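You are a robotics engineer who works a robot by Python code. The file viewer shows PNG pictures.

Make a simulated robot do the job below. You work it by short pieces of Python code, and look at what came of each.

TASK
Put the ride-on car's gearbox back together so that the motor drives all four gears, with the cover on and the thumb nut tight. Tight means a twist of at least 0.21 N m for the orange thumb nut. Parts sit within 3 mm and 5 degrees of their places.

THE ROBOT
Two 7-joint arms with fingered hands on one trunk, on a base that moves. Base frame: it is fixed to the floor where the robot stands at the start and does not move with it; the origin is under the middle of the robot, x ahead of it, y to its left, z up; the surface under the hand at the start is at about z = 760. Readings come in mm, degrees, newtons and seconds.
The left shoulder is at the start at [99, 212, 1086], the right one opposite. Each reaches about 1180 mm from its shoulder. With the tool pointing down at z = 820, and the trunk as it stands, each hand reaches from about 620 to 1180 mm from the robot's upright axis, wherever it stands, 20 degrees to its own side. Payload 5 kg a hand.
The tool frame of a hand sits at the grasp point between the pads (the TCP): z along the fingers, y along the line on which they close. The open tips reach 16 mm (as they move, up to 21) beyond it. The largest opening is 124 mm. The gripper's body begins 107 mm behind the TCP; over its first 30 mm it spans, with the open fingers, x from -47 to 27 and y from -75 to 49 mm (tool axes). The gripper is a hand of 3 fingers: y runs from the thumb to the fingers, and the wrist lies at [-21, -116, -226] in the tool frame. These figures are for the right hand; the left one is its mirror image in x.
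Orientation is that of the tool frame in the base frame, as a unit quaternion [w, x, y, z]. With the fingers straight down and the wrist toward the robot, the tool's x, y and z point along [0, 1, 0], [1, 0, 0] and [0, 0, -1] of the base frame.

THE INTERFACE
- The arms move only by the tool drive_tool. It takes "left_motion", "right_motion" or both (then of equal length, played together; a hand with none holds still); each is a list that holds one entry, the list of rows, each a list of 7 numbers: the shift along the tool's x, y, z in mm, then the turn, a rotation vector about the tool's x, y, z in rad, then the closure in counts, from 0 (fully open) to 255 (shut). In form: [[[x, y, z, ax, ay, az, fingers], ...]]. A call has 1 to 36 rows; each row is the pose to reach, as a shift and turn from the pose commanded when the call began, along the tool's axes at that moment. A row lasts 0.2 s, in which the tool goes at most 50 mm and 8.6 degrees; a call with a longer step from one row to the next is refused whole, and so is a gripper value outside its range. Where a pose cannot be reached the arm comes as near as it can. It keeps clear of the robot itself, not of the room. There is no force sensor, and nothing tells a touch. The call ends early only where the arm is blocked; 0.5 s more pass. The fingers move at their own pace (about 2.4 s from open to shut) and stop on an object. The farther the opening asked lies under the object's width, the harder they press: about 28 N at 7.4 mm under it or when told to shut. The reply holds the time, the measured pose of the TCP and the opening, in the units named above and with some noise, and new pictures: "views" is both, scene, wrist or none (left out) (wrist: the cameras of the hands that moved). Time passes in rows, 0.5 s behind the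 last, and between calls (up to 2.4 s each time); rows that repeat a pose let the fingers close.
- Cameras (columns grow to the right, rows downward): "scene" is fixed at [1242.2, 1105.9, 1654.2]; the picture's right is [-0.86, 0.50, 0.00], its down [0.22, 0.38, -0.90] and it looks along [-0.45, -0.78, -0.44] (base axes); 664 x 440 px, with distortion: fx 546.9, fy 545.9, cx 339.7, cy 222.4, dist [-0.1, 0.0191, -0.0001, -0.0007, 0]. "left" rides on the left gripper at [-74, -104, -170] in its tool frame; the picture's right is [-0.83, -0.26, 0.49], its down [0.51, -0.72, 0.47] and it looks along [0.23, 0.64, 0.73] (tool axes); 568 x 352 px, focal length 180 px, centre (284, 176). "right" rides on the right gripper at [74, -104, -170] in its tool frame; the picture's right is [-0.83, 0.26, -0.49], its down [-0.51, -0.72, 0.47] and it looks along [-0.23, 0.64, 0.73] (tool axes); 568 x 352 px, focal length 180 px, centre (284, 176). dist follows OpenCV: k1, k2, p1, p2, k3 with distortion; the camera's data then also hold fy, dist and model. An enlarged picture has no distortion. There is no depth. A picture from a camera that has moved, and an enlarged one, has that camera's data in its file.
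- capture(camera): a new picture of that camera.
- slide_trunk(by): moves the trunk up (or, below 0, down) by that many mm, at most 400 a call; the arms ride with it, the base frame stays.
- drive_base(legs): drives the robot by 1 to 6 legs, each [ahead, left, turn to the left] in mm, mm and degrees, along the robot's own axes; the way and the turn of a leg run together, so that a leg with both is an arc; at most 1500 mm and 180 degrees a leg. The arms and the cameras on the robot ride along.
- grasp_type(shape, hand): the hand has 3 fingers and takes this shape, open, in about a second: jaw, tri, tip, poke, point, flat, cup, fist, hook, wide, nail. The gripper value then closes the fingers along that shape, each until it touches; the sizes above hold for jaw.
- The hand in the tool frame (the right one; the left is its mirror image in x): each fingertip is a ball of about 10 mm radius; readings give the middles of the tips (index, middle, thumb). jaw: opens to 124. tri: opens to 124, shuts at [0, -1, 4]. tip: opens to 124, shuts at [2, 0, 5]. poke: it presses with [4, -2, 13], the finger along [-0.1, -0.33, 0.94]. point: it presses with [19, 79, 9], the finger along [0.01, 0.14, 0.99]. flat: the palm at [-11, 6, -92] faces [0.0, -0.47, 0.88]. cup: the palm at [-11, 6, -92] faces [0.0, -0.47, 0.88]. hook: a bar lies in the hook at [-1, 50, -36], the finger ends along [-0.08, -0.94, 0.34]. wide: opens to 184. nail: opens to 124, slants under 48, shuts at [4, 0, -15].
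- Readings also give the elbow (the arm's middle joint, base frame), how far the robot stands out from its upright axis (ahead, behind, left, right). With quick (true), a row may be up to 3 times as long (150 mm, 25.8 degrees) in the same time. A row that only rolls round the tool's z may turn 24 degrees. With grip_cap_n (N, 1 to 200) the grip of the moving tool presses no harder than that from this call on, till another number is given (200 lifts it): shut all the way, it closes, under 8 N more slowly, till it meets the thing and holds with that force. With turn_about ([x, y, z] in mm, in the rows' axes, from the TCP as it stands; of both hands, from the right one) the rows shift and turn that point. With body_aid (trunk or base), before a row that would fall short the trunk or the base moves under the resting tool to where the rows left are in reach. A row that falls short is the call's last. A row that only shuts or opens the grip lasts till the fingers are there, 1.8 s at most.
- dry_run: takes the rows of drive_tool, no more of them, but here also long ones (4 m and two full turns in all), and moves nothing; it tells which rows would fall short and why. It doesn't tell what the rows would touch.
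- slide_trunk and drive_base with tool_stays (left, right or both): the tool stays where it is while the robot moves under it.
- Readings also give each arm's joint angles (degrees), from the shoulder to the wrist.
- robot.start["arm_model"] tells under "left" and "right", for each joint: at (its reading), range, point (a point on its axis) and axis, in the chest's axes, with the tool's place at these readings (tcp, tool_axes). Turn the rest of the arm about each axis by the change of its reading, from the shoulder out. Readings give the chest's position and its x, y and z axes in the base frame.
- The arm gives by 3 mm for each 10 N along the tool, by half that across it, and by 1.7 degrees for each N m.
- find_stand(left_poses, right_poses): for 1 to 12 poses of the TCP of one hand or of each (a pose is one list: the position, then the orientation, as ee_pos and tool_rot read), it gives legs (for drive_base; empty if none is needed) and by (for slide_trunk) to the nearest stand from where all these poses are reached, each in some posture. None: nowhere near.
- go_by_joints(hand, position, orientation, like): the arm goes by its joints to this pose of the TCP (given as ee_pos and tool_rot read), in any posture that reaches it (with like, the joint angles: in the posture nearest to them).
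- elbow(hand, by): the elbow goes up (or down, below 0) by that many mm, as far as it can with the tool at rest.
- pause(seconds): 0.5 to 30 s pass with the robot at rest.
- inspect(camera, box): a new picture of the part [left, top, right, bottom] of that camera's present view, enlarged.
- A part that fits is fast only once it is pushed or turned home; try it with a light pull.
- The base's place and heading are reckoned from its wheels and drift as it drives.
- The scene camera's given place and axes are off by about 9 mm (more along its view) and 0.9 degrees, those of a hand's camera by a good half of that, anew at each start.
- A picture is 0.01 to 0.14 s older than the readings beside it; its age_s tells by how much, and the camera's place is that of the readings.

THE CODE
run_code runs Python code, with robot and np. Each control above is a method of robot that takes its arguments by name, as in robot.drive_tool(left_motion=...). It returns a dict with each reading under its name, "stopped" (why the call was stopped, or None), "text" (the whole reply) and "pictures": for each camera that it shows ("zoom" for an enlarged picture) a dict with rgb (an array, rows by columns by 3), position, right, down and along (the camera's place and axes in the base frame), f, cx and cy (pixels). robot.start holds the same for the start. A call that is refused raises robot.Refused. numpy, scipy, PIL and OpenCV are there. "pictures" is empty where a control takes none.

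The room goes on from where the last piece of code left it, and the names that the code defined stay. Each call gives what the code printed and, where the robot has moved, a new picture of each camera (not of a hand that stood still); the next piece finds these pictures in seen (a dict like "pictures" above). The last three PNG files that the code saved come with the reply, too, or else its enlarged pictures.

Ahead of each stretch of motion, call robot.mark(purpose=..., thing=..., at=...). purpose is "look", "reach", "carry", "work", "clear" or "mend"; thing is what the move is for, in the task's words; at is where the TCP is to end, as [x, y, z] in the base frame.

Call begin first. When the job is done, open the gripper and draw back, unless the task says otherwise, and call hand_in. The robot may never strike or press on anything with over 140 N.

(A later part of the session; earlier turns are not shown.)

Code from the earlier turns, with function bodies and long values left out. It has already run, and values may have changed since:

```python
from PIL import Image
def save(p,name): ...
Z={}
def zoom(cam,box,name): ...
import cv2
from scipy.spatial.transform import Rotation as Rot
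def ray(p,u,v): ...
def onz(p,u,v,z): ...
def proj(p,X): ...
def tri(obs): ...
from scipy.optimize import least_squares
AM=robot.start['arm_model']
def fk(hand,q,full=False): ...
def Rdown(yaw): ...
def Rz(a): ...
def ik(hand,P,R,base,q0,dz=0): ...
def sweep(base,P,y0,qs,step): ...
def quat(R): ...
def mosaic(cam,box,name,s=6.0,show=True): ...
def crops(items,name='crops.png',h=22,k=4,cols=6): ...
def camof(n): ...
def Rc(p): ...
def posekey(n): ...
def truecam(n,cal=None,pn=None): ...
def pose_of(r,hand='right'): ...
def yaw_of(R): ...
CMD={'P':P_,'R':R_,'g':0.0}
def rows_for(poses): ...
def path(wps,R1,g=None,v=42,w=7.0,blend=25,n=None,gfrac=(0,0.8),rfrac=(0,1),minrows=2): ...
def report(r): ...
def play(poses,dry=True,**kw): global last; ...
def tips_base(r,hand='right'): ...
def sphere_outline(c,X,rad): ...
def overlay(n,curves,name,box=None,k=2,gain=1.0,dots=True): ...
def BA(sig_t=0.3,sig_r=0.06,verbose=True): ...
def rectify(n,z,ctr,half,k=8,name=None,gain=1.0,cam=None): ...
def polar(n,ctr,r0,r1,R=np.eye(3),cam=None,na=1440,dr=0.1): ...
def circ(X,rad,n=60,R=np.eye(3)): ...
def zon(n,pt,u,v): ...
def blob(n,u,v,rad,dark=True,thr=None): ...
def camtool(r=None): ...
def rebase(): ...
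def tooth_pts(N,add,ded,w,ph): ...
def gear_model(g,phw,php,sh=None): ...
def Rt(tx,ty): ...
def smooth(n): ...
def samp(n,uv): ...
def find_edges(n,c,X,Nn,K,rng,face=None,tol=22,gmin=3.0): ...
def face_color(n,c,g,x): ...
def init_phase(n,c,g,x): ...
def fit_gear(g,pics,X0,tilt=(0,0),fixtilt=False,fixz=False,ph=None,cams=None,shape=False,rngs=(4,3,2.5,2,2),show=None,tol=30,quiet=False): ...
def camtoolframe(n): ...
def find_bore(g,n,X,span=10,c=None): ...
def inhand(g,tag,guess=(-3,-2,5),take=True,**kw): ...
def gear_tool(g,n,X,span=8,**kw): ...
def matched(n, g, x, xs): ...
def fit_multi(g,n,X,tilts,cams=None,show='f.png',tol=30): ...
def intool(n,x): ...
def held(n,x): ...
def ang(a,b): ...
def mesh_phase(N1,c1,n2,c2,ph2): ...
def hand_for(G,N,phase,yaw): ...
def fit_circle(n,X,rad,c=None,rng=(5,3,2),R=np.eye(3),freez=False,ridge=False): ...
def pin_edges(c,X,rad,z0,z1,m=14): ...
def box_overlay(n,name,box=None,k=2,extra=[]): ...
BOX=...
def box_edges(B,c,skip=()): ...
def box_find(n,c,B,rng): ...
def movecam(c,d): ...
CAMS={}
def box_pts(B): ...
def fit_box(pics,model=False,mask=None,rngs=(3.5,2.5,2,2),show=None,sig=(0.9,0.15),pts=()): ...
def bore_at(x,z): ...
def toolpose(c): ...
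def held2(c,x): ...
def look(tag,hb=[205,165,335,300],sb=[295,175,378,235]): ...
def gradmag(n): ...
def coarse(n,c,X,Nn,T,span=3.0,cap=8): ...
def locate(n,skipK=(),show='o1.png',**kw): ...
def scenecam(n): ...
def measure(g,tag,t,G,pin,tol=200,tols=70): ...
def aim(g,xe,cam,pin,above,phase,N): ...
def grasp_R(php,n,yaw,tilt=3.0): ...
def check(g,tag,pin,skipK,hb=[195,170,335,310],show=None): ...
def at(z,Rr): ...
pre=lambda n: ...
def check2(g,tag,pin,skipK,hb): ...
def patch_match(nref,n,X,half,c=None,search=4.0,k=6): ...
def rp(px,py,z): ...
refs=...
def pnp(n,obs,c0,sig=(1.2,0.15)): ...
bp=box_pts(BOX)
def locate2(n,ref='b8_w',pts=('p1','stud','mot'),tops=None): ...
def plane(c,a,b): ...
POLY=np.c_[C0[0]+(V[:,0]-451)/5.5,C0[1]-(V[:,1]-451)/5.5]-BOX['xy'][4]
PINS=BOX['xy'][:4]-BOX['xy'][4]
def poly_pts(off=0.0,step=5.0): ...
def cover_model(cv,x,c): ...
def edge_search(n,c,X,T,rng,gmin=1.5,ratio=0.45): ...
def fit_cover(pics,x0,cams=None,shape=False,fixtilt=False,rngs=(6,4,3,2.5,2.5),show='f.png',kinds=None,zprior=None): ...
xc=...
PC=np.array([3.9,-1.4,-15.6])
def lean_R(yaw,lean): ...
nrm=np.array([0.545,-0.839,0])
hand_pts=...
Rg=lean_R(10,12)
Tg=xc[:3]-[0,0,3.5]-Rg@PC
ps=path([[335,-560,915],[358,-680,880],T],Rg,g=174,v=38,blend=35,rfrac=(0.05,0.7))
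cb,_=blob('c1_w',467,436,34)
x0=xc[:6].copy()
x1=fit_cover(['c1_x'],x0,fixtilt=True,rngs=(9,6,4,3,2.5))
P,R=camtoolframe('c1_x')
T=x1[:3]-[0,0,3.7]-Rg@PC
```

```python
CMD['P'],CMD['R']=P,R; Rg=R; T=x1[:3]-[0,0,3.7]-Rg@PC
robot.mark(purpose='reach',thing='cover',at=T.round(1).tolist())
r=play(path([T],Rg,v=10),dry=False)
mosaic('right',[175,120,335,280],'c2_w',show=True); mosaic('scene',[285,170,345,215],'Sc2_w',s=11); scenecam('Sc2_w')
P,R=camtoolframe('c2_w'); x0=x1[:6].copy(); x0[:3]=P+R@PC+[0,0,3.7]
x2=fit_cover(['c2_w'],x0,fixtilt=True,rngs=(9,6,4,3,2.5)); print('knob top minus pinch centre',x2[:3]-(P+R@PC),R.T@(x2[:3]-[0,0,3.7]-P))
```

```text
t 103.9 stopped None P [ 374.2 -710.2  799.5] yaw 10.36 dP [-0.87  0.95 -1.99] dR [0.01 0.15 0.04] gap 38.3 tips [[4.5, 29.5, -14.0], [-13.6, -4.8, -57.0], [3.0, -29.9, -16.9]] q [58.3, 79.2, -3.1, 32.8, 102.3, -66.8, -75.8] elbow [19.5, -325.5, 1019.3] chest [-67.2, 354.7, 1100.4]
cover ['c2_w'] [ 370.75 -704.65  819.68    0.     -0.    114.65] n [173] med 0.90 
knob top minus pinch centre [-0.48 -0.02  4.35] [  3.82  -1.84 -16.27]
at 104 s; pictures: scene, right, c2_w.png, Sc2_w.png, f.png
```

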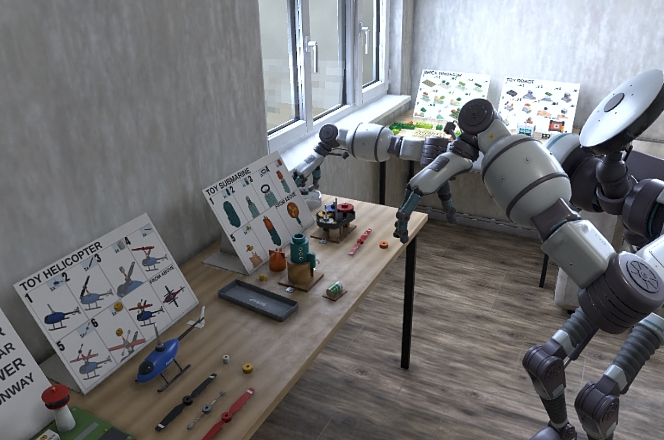

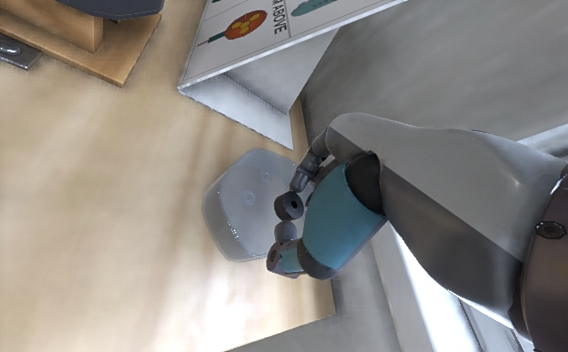

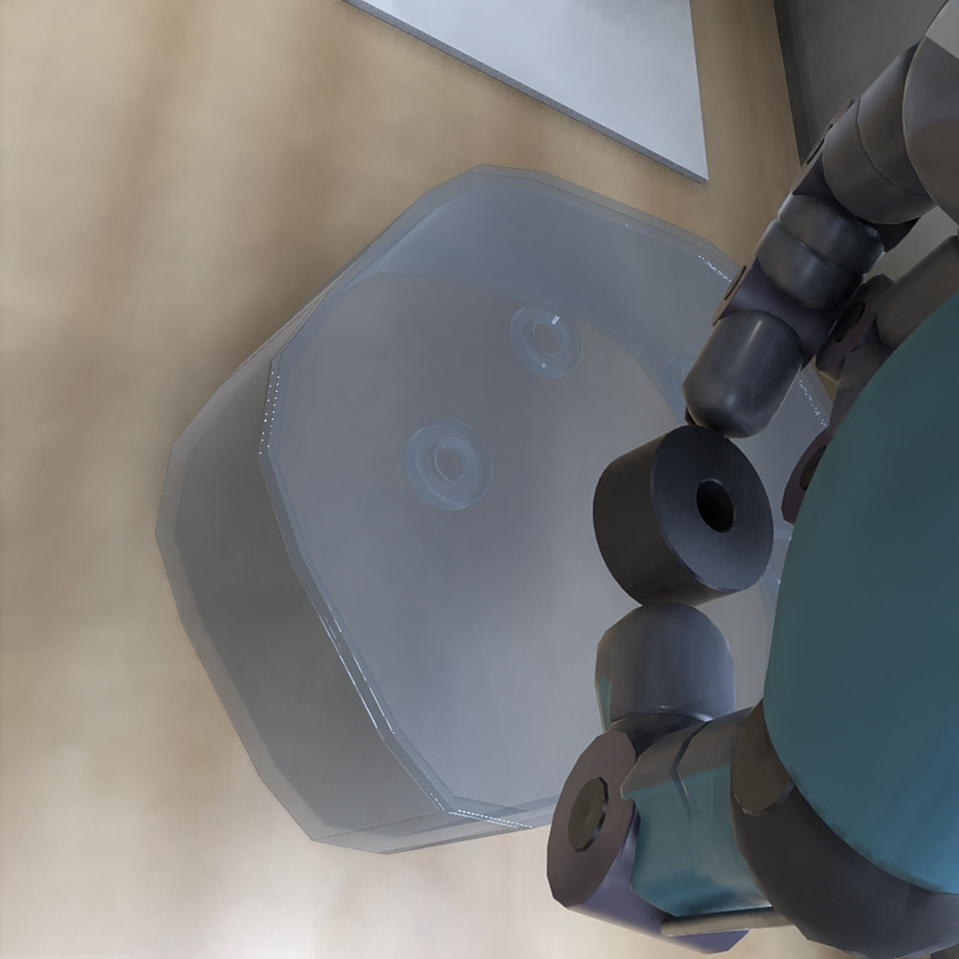

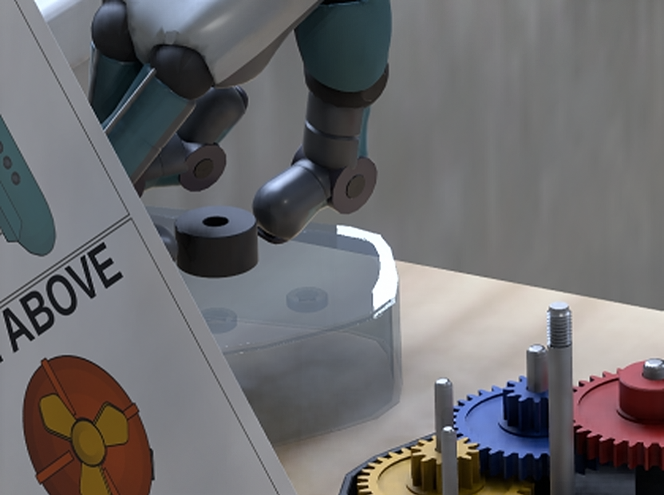

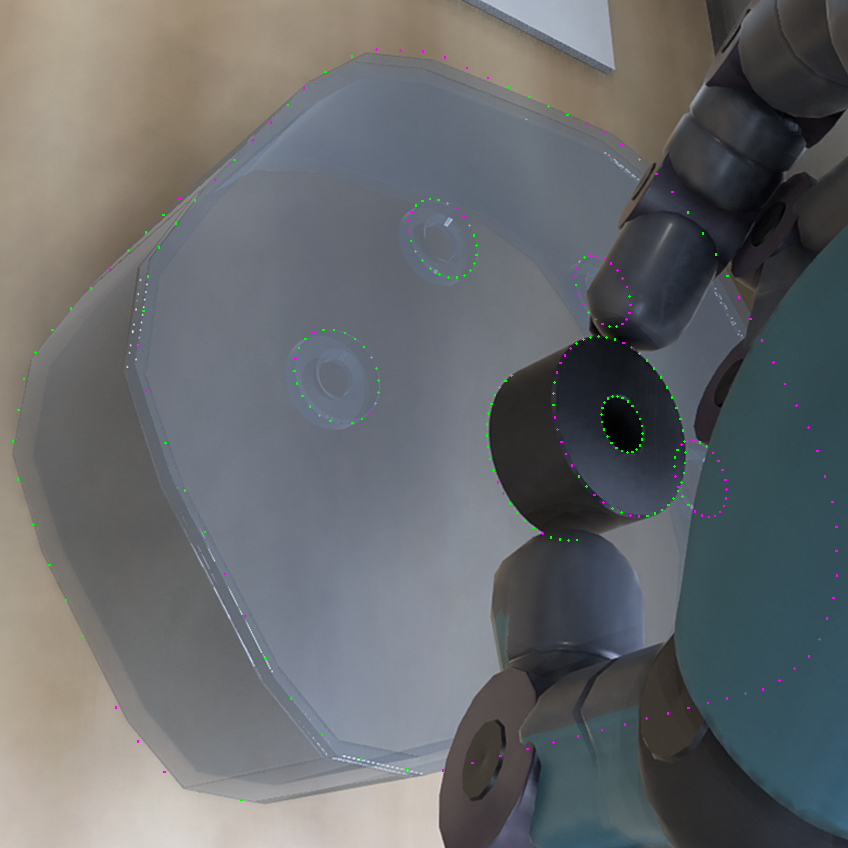

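```python
R=CMD['R']; T=CMD['P']+[0,0,0.2]
r=play([(T,R,255)]*3,dry=False,grip_cap_n=15)
robot.mark(purpose='carry',thing='cover',at=(T+[0,0,16]).round(1).tolist())
r=play([(T+[0,0,z],R,255) for z in (3,9,16)],dry=False)
mosaic('right',[175,120,335,280],'c3_w',show=True); mosaic('scene',[285,170,345,215],'Sc3_w',s=11); scenecam('Sc3_w')
```

```text
t 105.4 stopped None P [ 374.4 -710.1  799.7] yaw 10.36 dP [-0.67  1.05 -1.99] dR [0.01 0.15 0.04] gap 23.1 tips [[5.3, 20.4, -14.2], [-13.1, -5.4, -65.3], [3.3, -23.7, -16.6]] q [58.2, 79.2, -3.1, 32.8, 102.4, -66.7, -75.8] elbow [20.2, -326.6, 1015.5] chest [-67.3, 354.8, 1100.4]
t 106.4 stopped None P [ 374.3 -710.8  816.2] yaw 10.36 dP [-0.77  0.35 -1.49] dR [0.01 0.15 0.04] gap 23.6 tips [[5.3, 20.4, -14.2], [-12.4, -2.4, -71.5], [3.3, -23.7, -16.6]] q [59.3, 79.9, -3.3, 33.3, 101.7, -67.6, -74.8] elbow [19.2, -328.3, 1025.2] chest [-67.2, 354.7, 1100.4]
at 106 s; pictures: scene, right, c3_w.png, Sc3_w.png
```

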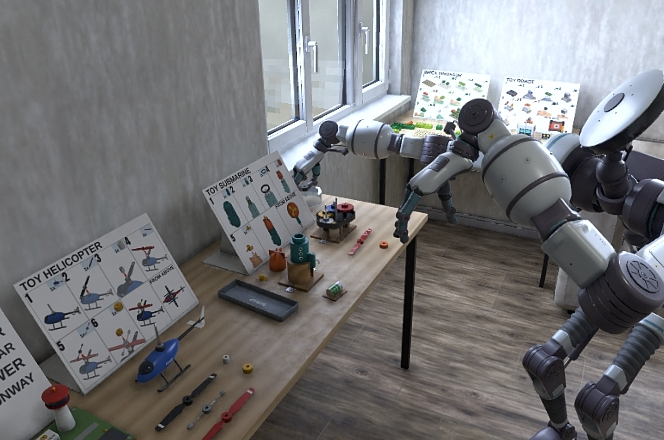

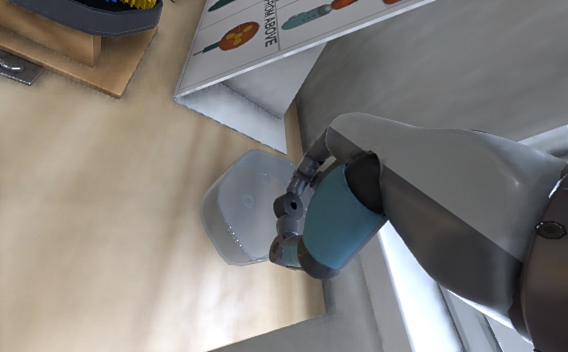

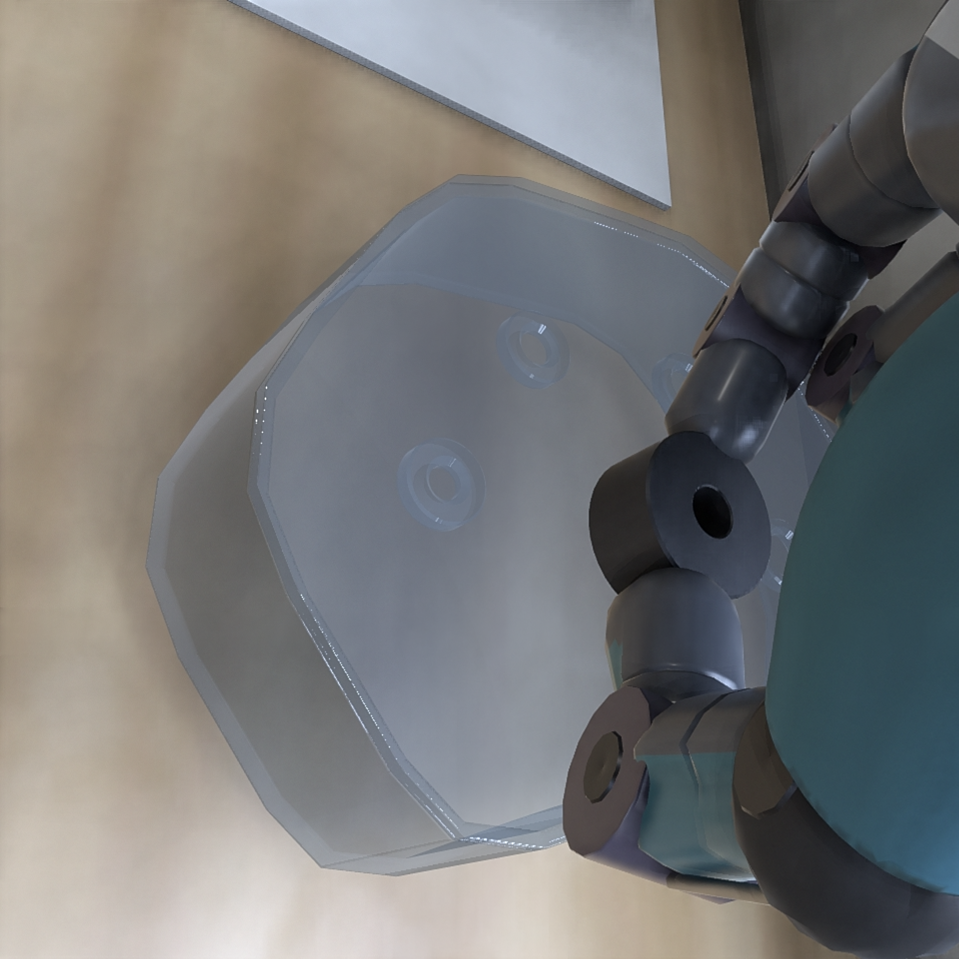

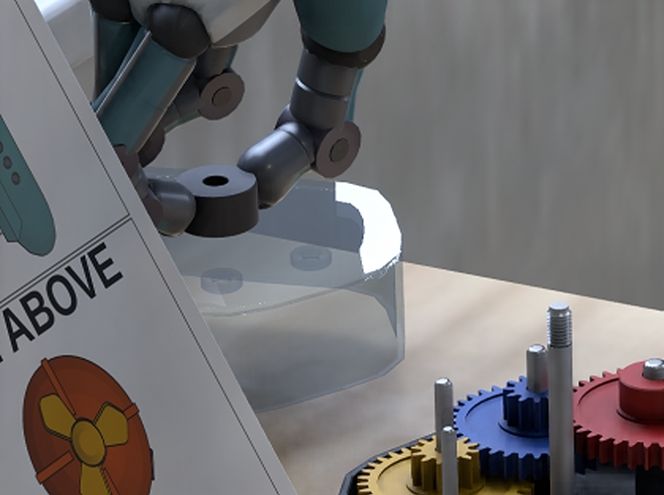

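```python
import inspect as _ins
src=_ins.getsource(fit_cover); print(src[:1500])
P,R=camtoolframe('c3_w'); print(P,yaw_of(R))
x0=np.r_[P+R@PC+[0,0,4.3],0,0,118.]
print(x0)
print('c2 cam', 'c2_w' in CAMS, 'c3_w' in CAMS)
x3=fit_cover(['c3_w'],x0,rngs=(14,8,5,3),show='o1.png')
```

```text
            overlay(n,[u[ok],u[~ok&vis]],show,box=[ctr[0]-h,ctr[1]-h,ctr[0]+h,ctr[1]+h],k=W/2/h); ims.append(np.array(Image.open(show))[:W-2
[ 375.97 -710.7   816.94] 10.238520737864713
[ 372.57 -704.12  835.59    0.      0.    118.  ]
c2 cam False False
cover ['c3_w'] [ 370.51 -703.78  835.62   -1.33    0.28  117.13] n [179] med 1.00
at 106 s; pictures: o1.png
```

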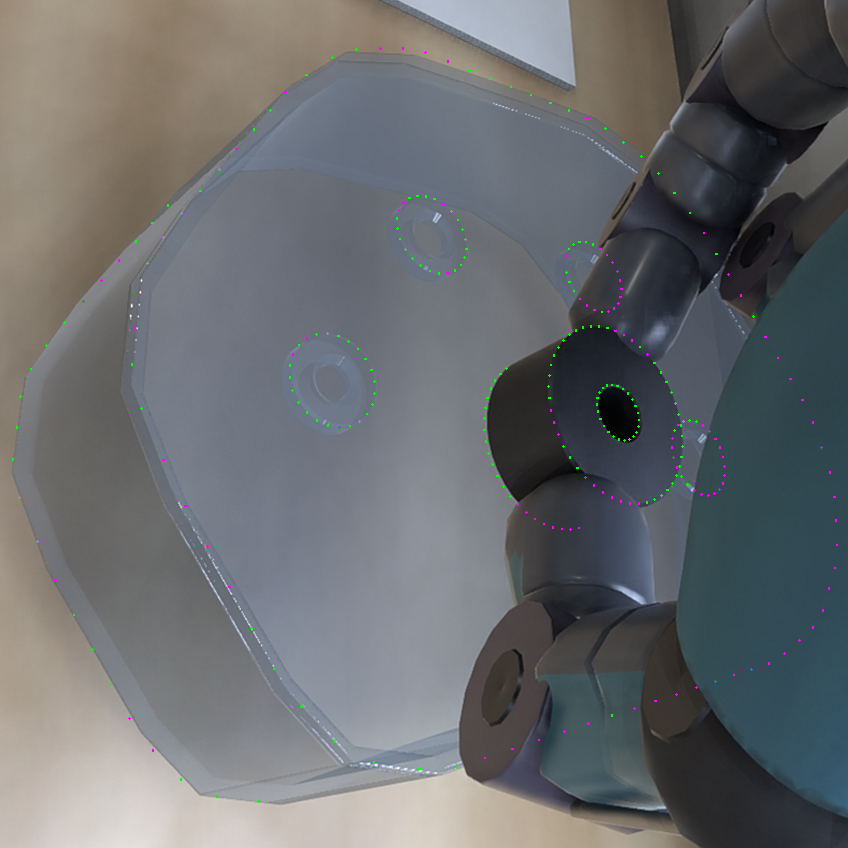

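```python
x2f=fit_cover(['c2_w'],x2,rngs=(6,4,3,2.5,2.5),show='o2.png')
x3=fit_cover(['c3_w'],x3,rngs=(6,4,3,2.5,2.5),show='o1.png')
for kinds in ([0,1,2,3,4],[0,1,2,3,5],[0,1,2,3]):
    a=fit_cover(['c2_w'],x2f,rngs=(4,3,2.5),show=None,kinds=kinds); b=fit_cover(['c3_w'],x3,rngs=(4,3,2.5),show=None,kinds=kinds); print('   diff',b-a)
t3,G3,P3,R3=held2(truecam('c3_w'),x3)
print(PINS, POLY)
```

```text
cover ['c2_w'] [ 370.42 -704.35  819.82   -0.52   -0.59  114.48] n [172] med 0.86 
cover ['c3_w'] [ 370.52 -703.76  835.59   -1.4     0.32  117.07] n [164] med 0.84 
cover ['c2_w'] [ 370.49 -704.41  819.71   -0.66   -0.7   114.49] n [153] med 0.79 
cover ['c3_w'] [ 370.76 -703.85  835.33   -1.67    0.01  117.01] n [144] med 0.61 
   diff [ 0.27  0.56 15.62 -1.01  0.7   2.51]
cover ['c2_w'] [ 371.26 -704.72  819.4    -0.14    0.53  114.6 ] n [151] med 0.79 
cover ['c3_w'] [ 370.72 -704.14  835.41   -0.85    0.57  117.4 ] n [137] med 0.71 
   diff [-0.55  0.58 16.01 -0.71  0.04  2.81]
cover ['c2_w'] [ 371.59 -704.88  819.02   -0.44    0.08  114.74] n [130] med 0.74 
cover ['c3_w'] [ 371.01 -703.96  835.2    -1.64    0.42  117.07] n [118] med 0.60 
   diff [-0.58  0.92 16.18 -1.2   0.35  2.33]
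   held at [  3.67  -3.12 -20.06] axis [-10.73   3.63] TCP [ 375.97 -710.7   816.94] yaw 10.24
[[ 40.87   0.16]
 [ 24.89 -32.64]
 [-13.3  -38.94]
 [-40.04  -8.79]] [[ 19.73  52.55]
 [ 34.09  52.18]
 [ 44.45  45.27]
 [ 63.55  23.27]
 [ 71.82  11.55]
 [ 73.82  -3.64]
 [ 71.   -13.09]
 [ 56.27 -47.09]
 [ 47.91 -59.45]
 [ 33.91 -68.  ]
 [-11.91 -74.55]
 [-27.55 -71.27]
 [-41.55 -62.  ]
 [-72.82 -27.09]
 [-78.27 -11.64]
 [-76.09   4.18]
 [-67.55  18.18]
 [-53.55  27.45]]
at 106 s; pictures: o2.png, o1.png
```

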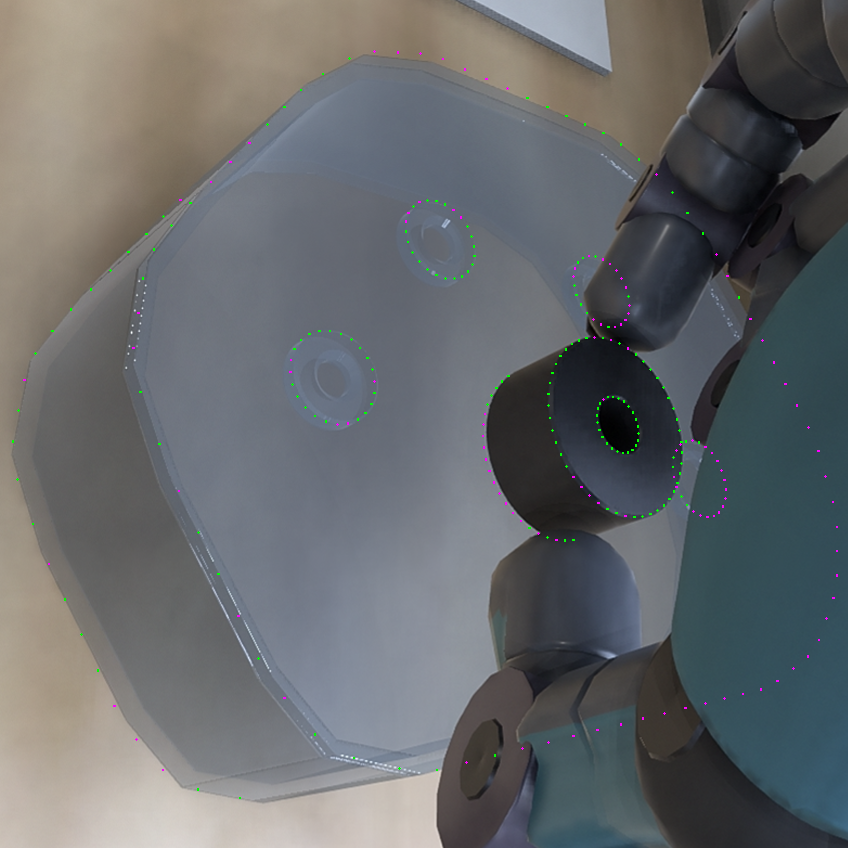

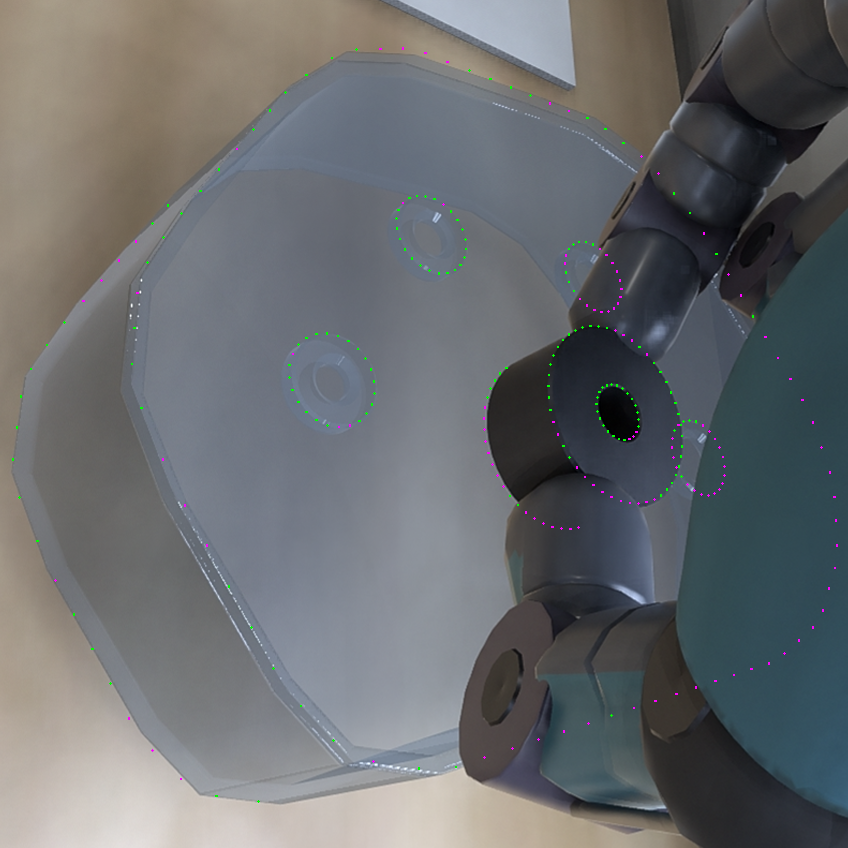

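```python
xh=np.array([370.7,-703.6,835.55,-1.0,0.45,117.15])
t3,G3,P3,R3=held2(truecam('c3_w'),xh)
print('cmd vs cam-tied',CMD['P']-P3, np.degrees(Rot.from_matrix(R3@CMD['R'].T).as_rotvec()))
STUD=np.array([391.75,-412.16])
def cover_target(z,t=None,G=None,dxy=(0,0),yaw=0,tilt=(0,0)):
    t=t3 if t is None else t; G=G3 if G is None else G
    Rcv=Rt(*tilt)@Rz(yaw); R=Rcv@G.T; P=np.r_[STUD+dxy,z]-R@t; return P,R
Ph,Rh=cover_target(968)
print(Ph,yaw_of(Rh))
ps=path([(345,-675,880),(325,-610,935),(345,-500,968),Ph],Rh,v=32,w=6.5,blend=60,rfrac=(0.12,0.95))
print(len(ps))
for P,R,g in ps: print(np.round(P), round(yaw_of(R),1))
d=robot.dry_run(right_motion=[rows_for(ps)]); print(d['text'])
```

```text
held at [  3.81  -2.92 -20.03] axis [-11.15   3.69] TCP [ 375.97 -710.7   816.94] yaw 10.24
cmd vs cam-tied [-0.9  -0.46  0.74] [-0.13  0.14 -0.09]
[ 383.26 -413.89  949.32] -106.9649252966025
24
[ 373. -708.  822.] 10.3
[ 368. -703.  832.] 10.3
[ 362. -695.  846.] 10.3
[ 355. -687.  859.] 7.5
[ 349. -677.  872.] 1.2
[ 344. -667.  884.] -5.2
[ 340. -656.  895.] -11.5
[ 335. -644.  906.] -17.9
[ 332. -631.  916.] -24.3
[ 330. -617.  925.] -30.6
[ 330. -602.  933.] -37.0
[ 331. -587.  940.] -43.4
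[ 332. -571.  946.] -49.7
[ 335. -556.  951.] -56.1
[ 338. -540.  956.] -62.5
[ 342. -524.  959.] -68.8
[ 346. -508.  961.] -75.2
[ 351. -492.  962.] -81.6
[ 356. -476.  961.] -87.9
[ 363. -460.  959.] -94.3
[ 369. -445.  956.] -100.7
[ 376. -430.  953.] -107.0
[ 381. -419.  950.] -107.0
[ 383. -414.  949.] -107.0
every row is in reach
right fingertips at the last pose, as now bent (base frame): [[385.0, -435.0, 962.0], [387.0, -406.0, 1019.0], [397.0, -391.0, 962.0]]
at 106 s; pictures: scene
```

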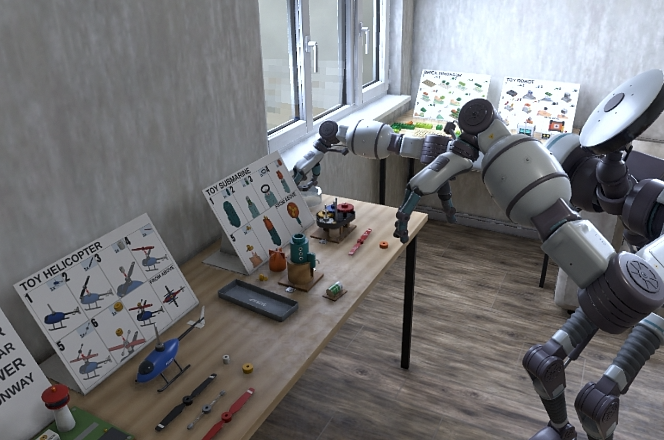

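```python
robot.mark(purpose='carry',thing='gearbox cover',at=[float(v) for v in Ph])
r=play(ps,dry=False)
look('c4',hb=[165,130,345,320],sb=[295,150,388,240])
```

```text
t 114.0 stopped None P [ 384.9 -412.4  947.3] yaw -107.18 dP [ 1.64  1.49 -2.02] dR [-0.31  0.16 -0.22] gap 22.7 tips [[5.0, 20.3, -14.1], [-12.4, -2.4, -71.5], [3.2, -24.0, -16.8]] q [94.0, 12.1, 46.7, 96.9, -78.3, -100.6, 11.2] elbow [355.3, 17.1, 860.3] chest [-65.6, 354.8, 1098.2]
at 114 s; pictures: scene, right, c4_w.png, Sc4_w.png
```

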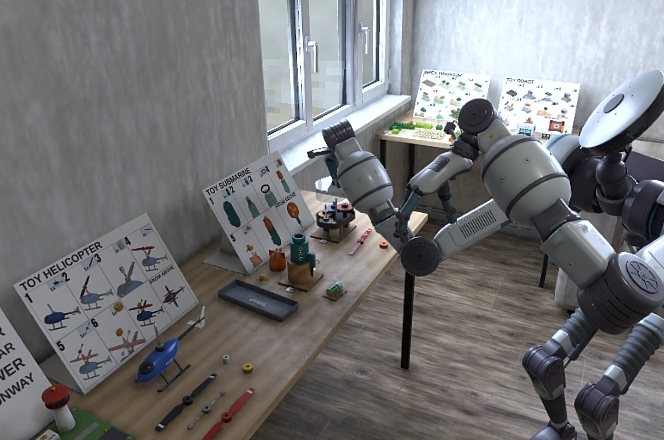

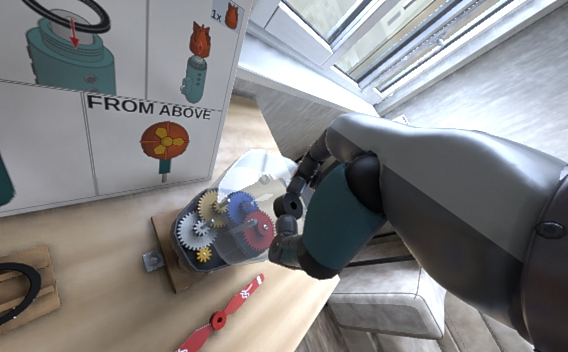

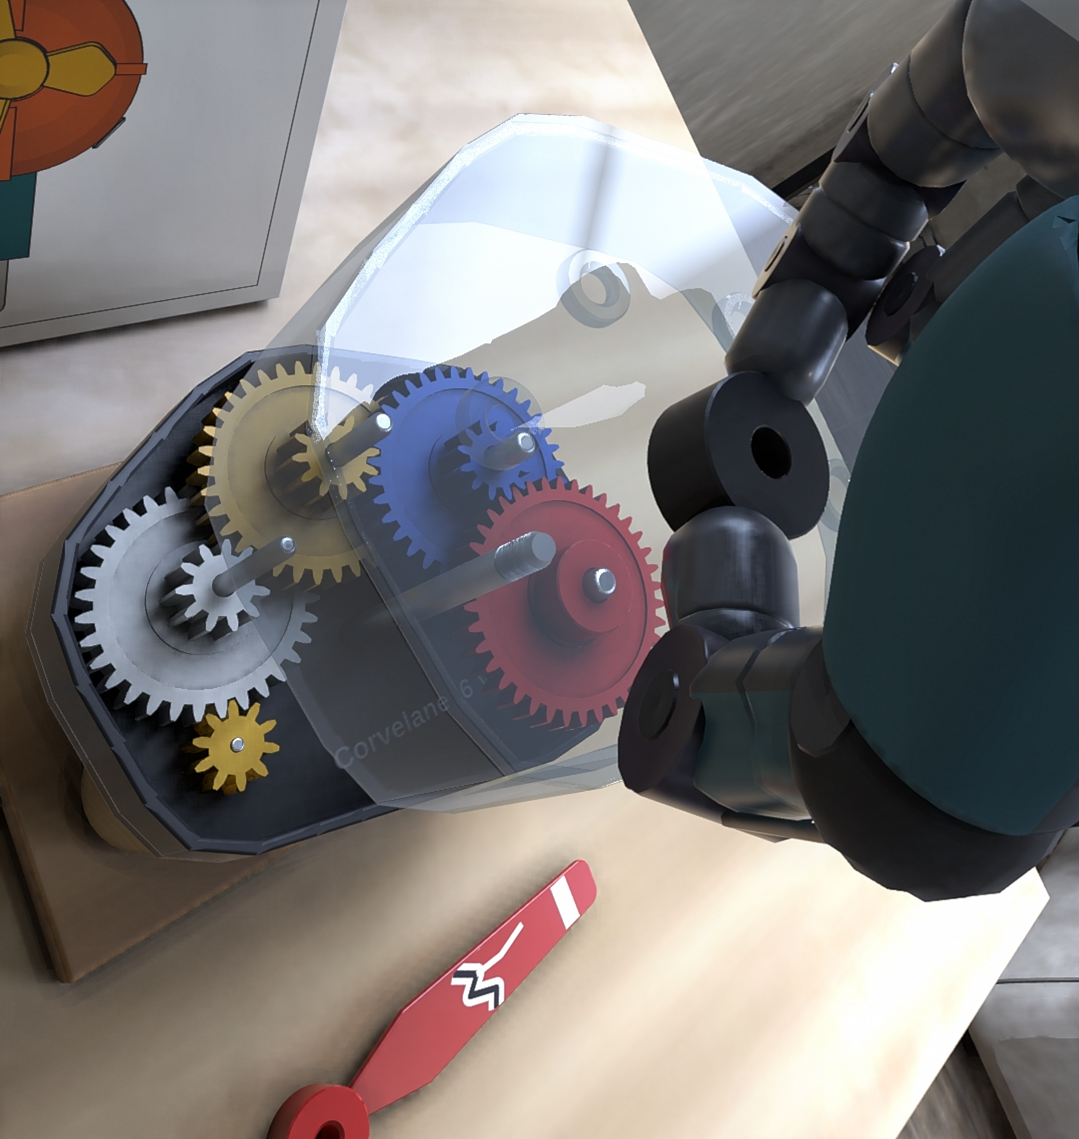

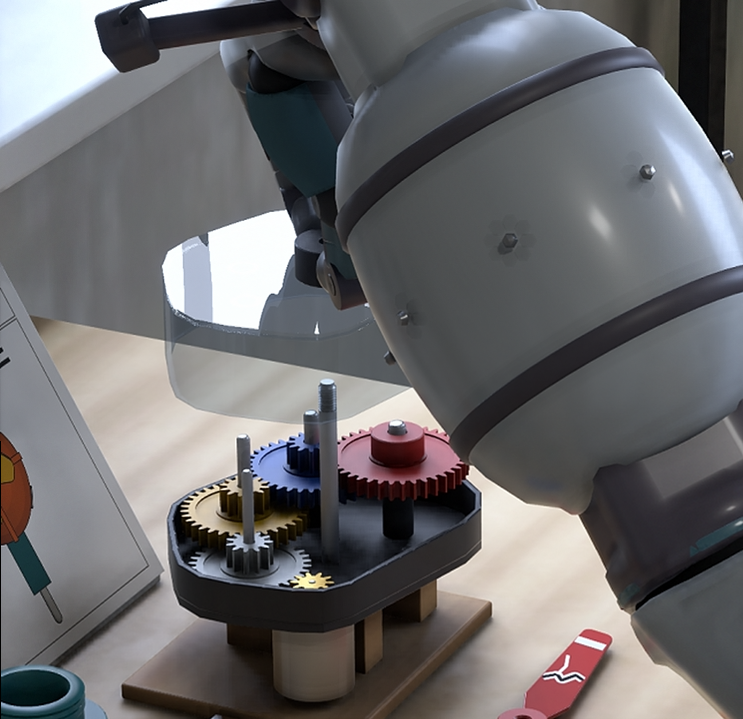

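```python
print(np.array(AM['right']['range']))
scenecam('Sc4_w')
c0=truecam('c4_w')
try:
    c=locate2('c4_w',pts=('p1','p2','stud','mot'))
    print('shift',c['position']-c0['position'])
except Exception as e: print('ERR',e)
print(refs.keys(), bp)
```

```text
[[ -66.  170.]
 [ -23.  147.]
 [-147.  147.]
 [   2.  144.]
 [-164.  164.]
 [-115.  115.]
 [-172.  172.]]
ERR need at least one array to concatenate
dict_keys(['Corv', 'lane', '6V']) {'p1': array([ 432.63, -412.  ,  867.54]), 'p2': array([ 416.64, -444.8 ,  867.54]), 'p3': array([ 378.46, -451.1 ,  867.54]), 'p4': array([ 351.71, -420.95,  867.54]), 'stud': array([ 391.75, -412.16,  899.71]), 'mot': array([ 418.5 , -381.17,  823.1 ])}
at 114 s; pictures: none, as the robot has not moved
```

```python
print(BOX)
print(Z['c4_w']['rgb'].shape)
for k in bp: print(k, proj(c0,bp[k]))
```

```text
{'xy': array([[ 432.63, -412.  ],
       [ 416.64, -444.8 ],
       [ 378.46, -451.1 ],
       [ 351.71, -420.95],
       [ 391.75, -412.16],
       [ 418.5 , -381.17]]), 'zb': np.float64(814.137258468445), 'dz': np.float64(10.049483932996512), 'zt': np.float64(867.5439037878557), 'zm': np.float64(822.6514508732313), 'zs': np.float64(899.7053311542596), 'rad': array([2.45, 2.95, 3.44, 3.98, 3.94]), 'rb': array([6.94, 6.74, 6.76, 6.9 ]), 'phm': np.float64(1.600853256657277)}
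(1139, 1079, 3)
p1 [295.63 543.75]
p2 [391.14 421.03]
p3 [532.49 441.04]
p4 [611.77 579.72]
stud [549.46 545.72]
mot [244.63 743.75]
at 114 s; pictures: none, as the robot has not moved
```

```python
guess={'p1':(288,544),'p2':(383,422),'p3':(525.5,441),'p4':(603,580),'stud':(541,547),'mot':(237,744)}
crops([('c4_w',k,*u) for k,u in guess.items()],h=24,k=8,cols=3)
obs=[(bp[k],np.array(u,float),0.8) for k,u in guess.items()]
c=pnp('c4_w',obs,c0); CAMS['c4_w']=c
for k in bp: print(k,proj(c,bp[k]))
# predicted cover from the in-hand pose
Pt,Rt4=toolpose(c); print(Pt,yaw_of(Rt4))
def cover_from(c,t,G):
    P,R=toolpose(c); Rc_=R@G; yaw=np.degrees(np.arctan2(Rc_[1,0],Rc_[0,0]))
    s=least_squares(lambda a:Rot.from_matrix((Rt(a[0],a[1])@Rz(a[2])).T@Rc_).as_rotvec(),[0,0,yaw])
    return np.r_[P+R@t,s.x]
xp=cover_from(c,t3,G3); print('pred',xp)
x4=fit_cover(['c4_w'],xp,cams={'c4_w':c},rngs=(10,6,4,3,2.5),show='o1.png')
```

```text
c4_w pnp [-0.45 -0.01  1.5   0.01  0.13 -0.05] res [-0.6  0.5  0.6 -0.3 -0.5  0.8  1.4  0.1 -0.1 -0.8 -0.2 -0.2]
p1 [287.51 544.37]
p2 [383.51 421.8 ]
p3 [525.09 441.68]
p4 [604.09 580.05]
stud [540.91 546.37]
mot [236.86 743.81]
[ 381.75 -413.36  948.56] -107.30149158625707
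pred [ 390.35 -411.56  967.19   -0.35    0.3    -0.35]
cover ['c4_w'] [ 389.78 -411.32  966.66   -1.51   -0.3    -0.35] n [152] med 0.93
at 114 s; pictures: crops.png, o1.png
```

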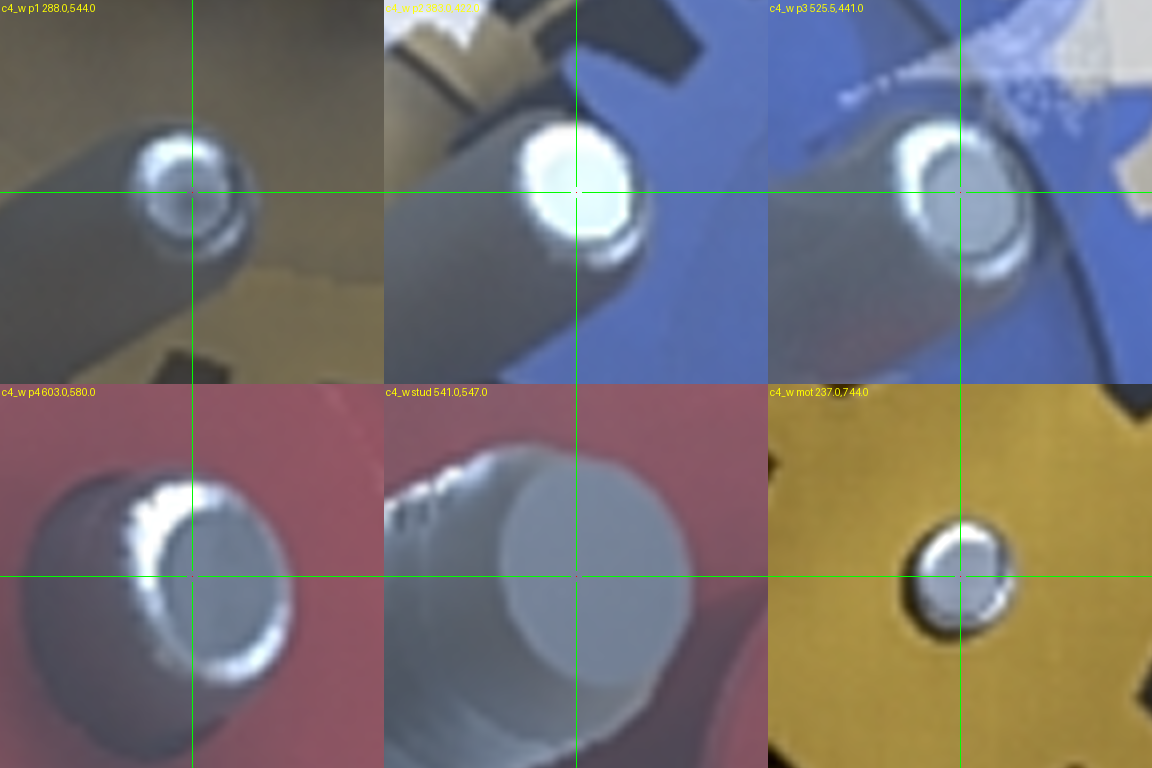

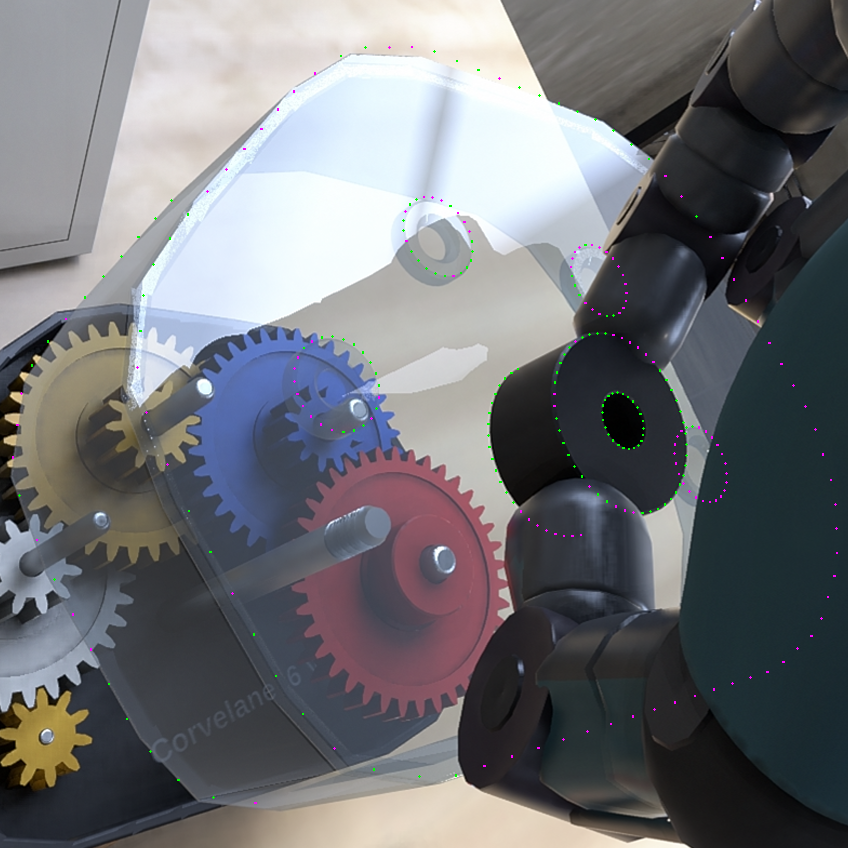

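```python
def remap(n,to):
    a,b=Z[n],Z[to]; k=b['f']/a['f']; M=np.array([[k,0,b['cx']-k*a['cx']],[0,k,b['cy']-k*a['cy']]]); return cv2.warpAffine(a['rgb'],M,b['rgb'].shape[1::-1],flags=cv2.INTER_CUBIC)
Z['c3r']=dict(Z['c4_w'],rgb=remap('c3_w','c4_w')); Z['c2r']=dict(Z['c4_w'],rgb=remap('c2_w','c4_w'))
def edges(im):
    g=cv2.GaussianBlur(im.astype(np.float32),(0,0),1.0); m=np.sqrt(sum((cv2.Sobel(g,cv2.CV_32F,*d)**2).sum(2) for d in ((1,0),(0,1)))); return np.clip(m*6,0,255)
e3,e4=edges(Z['c3r']['rgb']),edges(Z['c4_w']['rgb'])
im=np.dstack([e3,e4,e4*0]).astype(np.uint8)[90:840,180:900]
Image.fromarray(cv2.resize(im,None,fx=1.8,fy=1.8,interpolation=cv2.INTER_CUBIC)).save('o1.png')
xs=fit_cover(['Sc4_w'],x4,cams={'Sc4_w':CAMS['Sc4_w']},rngs=(6,4,3),show='o2.png',kinds=[0,2,4,5],zprior=0.3)
```

```text
cover ['Sc4_w'] [ 381.74 -426.24  959.19   -1.03    0.56    0.5 ] n [109] med 0.55
at 114 s; pictures: o1.png, o2.png
```

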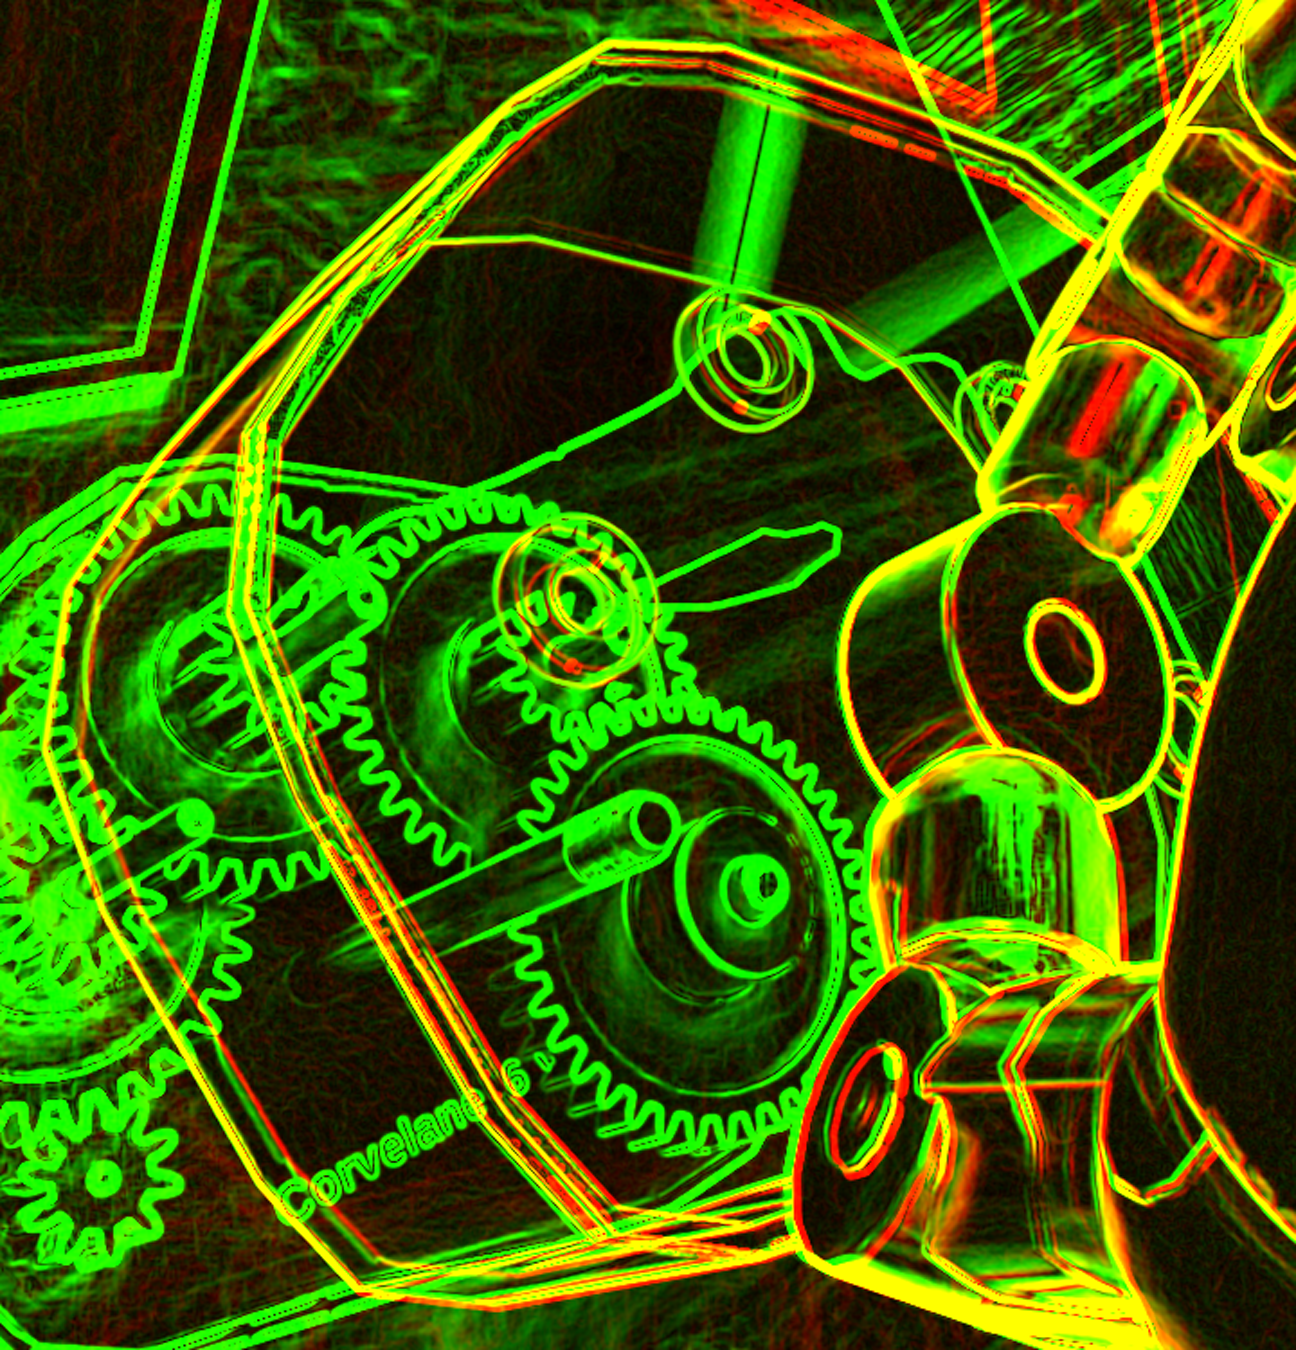

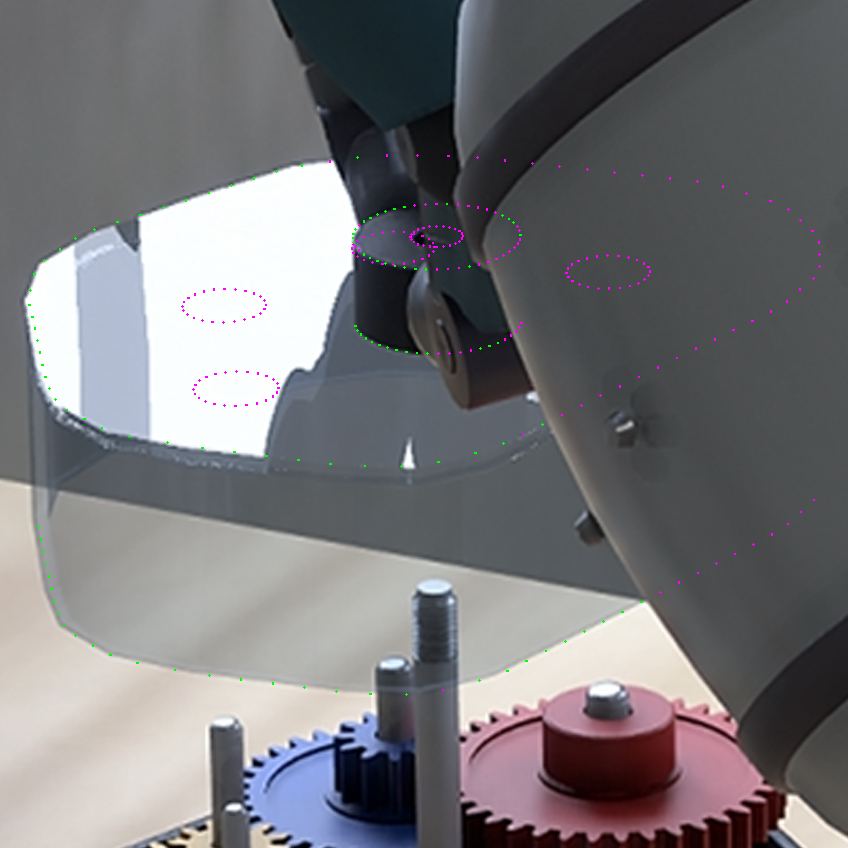

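```python
guess={'p1':(288.2,544.2),'p2':(383.3,421.6),'p3':(526.7,442.2),'p4':(605.5,580.8),'stud':(543.5,546.5),'mot':(237.5,744)}
obs=[(bp[k],np.array(u,float),0.5) for k,u in guess.items()]
c=pnp('c4_w',obs,c0); CAMS['c4_w']=c
xp=cover_from(c,t3,G3); print('pred',xp)
x4=fit_cover(['c4_w','Sc4_w'],xp,cams=CAMS,rngs=(6,4,3,2.5),show='o1.png')
x4b=fit_cover(['c4_w','Sc4_w'],xp,cams=CAMS,rngs=(6,4,3,2.5),show=None,kinds=[0,1,2,5])
print('TCP',toolpose(c)[0],'cmd',CMD['P'])
```

```text
c4_w pnp [-0.66 -0.03  0.68 -0.01  0.13  0.04] res [ 0.4  0.2  2.9 -0.  -0.3 -0.9  0.2 -0.4 -1.9  0.1 -0.4  0.9]
pred [ 390.25 -411.82  966.4    -0.37    0.31   -0.26]
cover ['c4_w', 'Sc4_w'] [ 389.45 -411.71  965.71   -1.14   -0.48    0.14] n [149, 118] med 0.82 
cover ['c4_w', 'Sc4_w'] [ 389.33 -411.79  965.63   -0.93   -0.67    0.23] n [96, 71] med 0.65 
TCP [ 381.65 -413.63  947.77] cmd [ 383.26 -413.89  949.32]
at 114 s; pictures: o1.png
```

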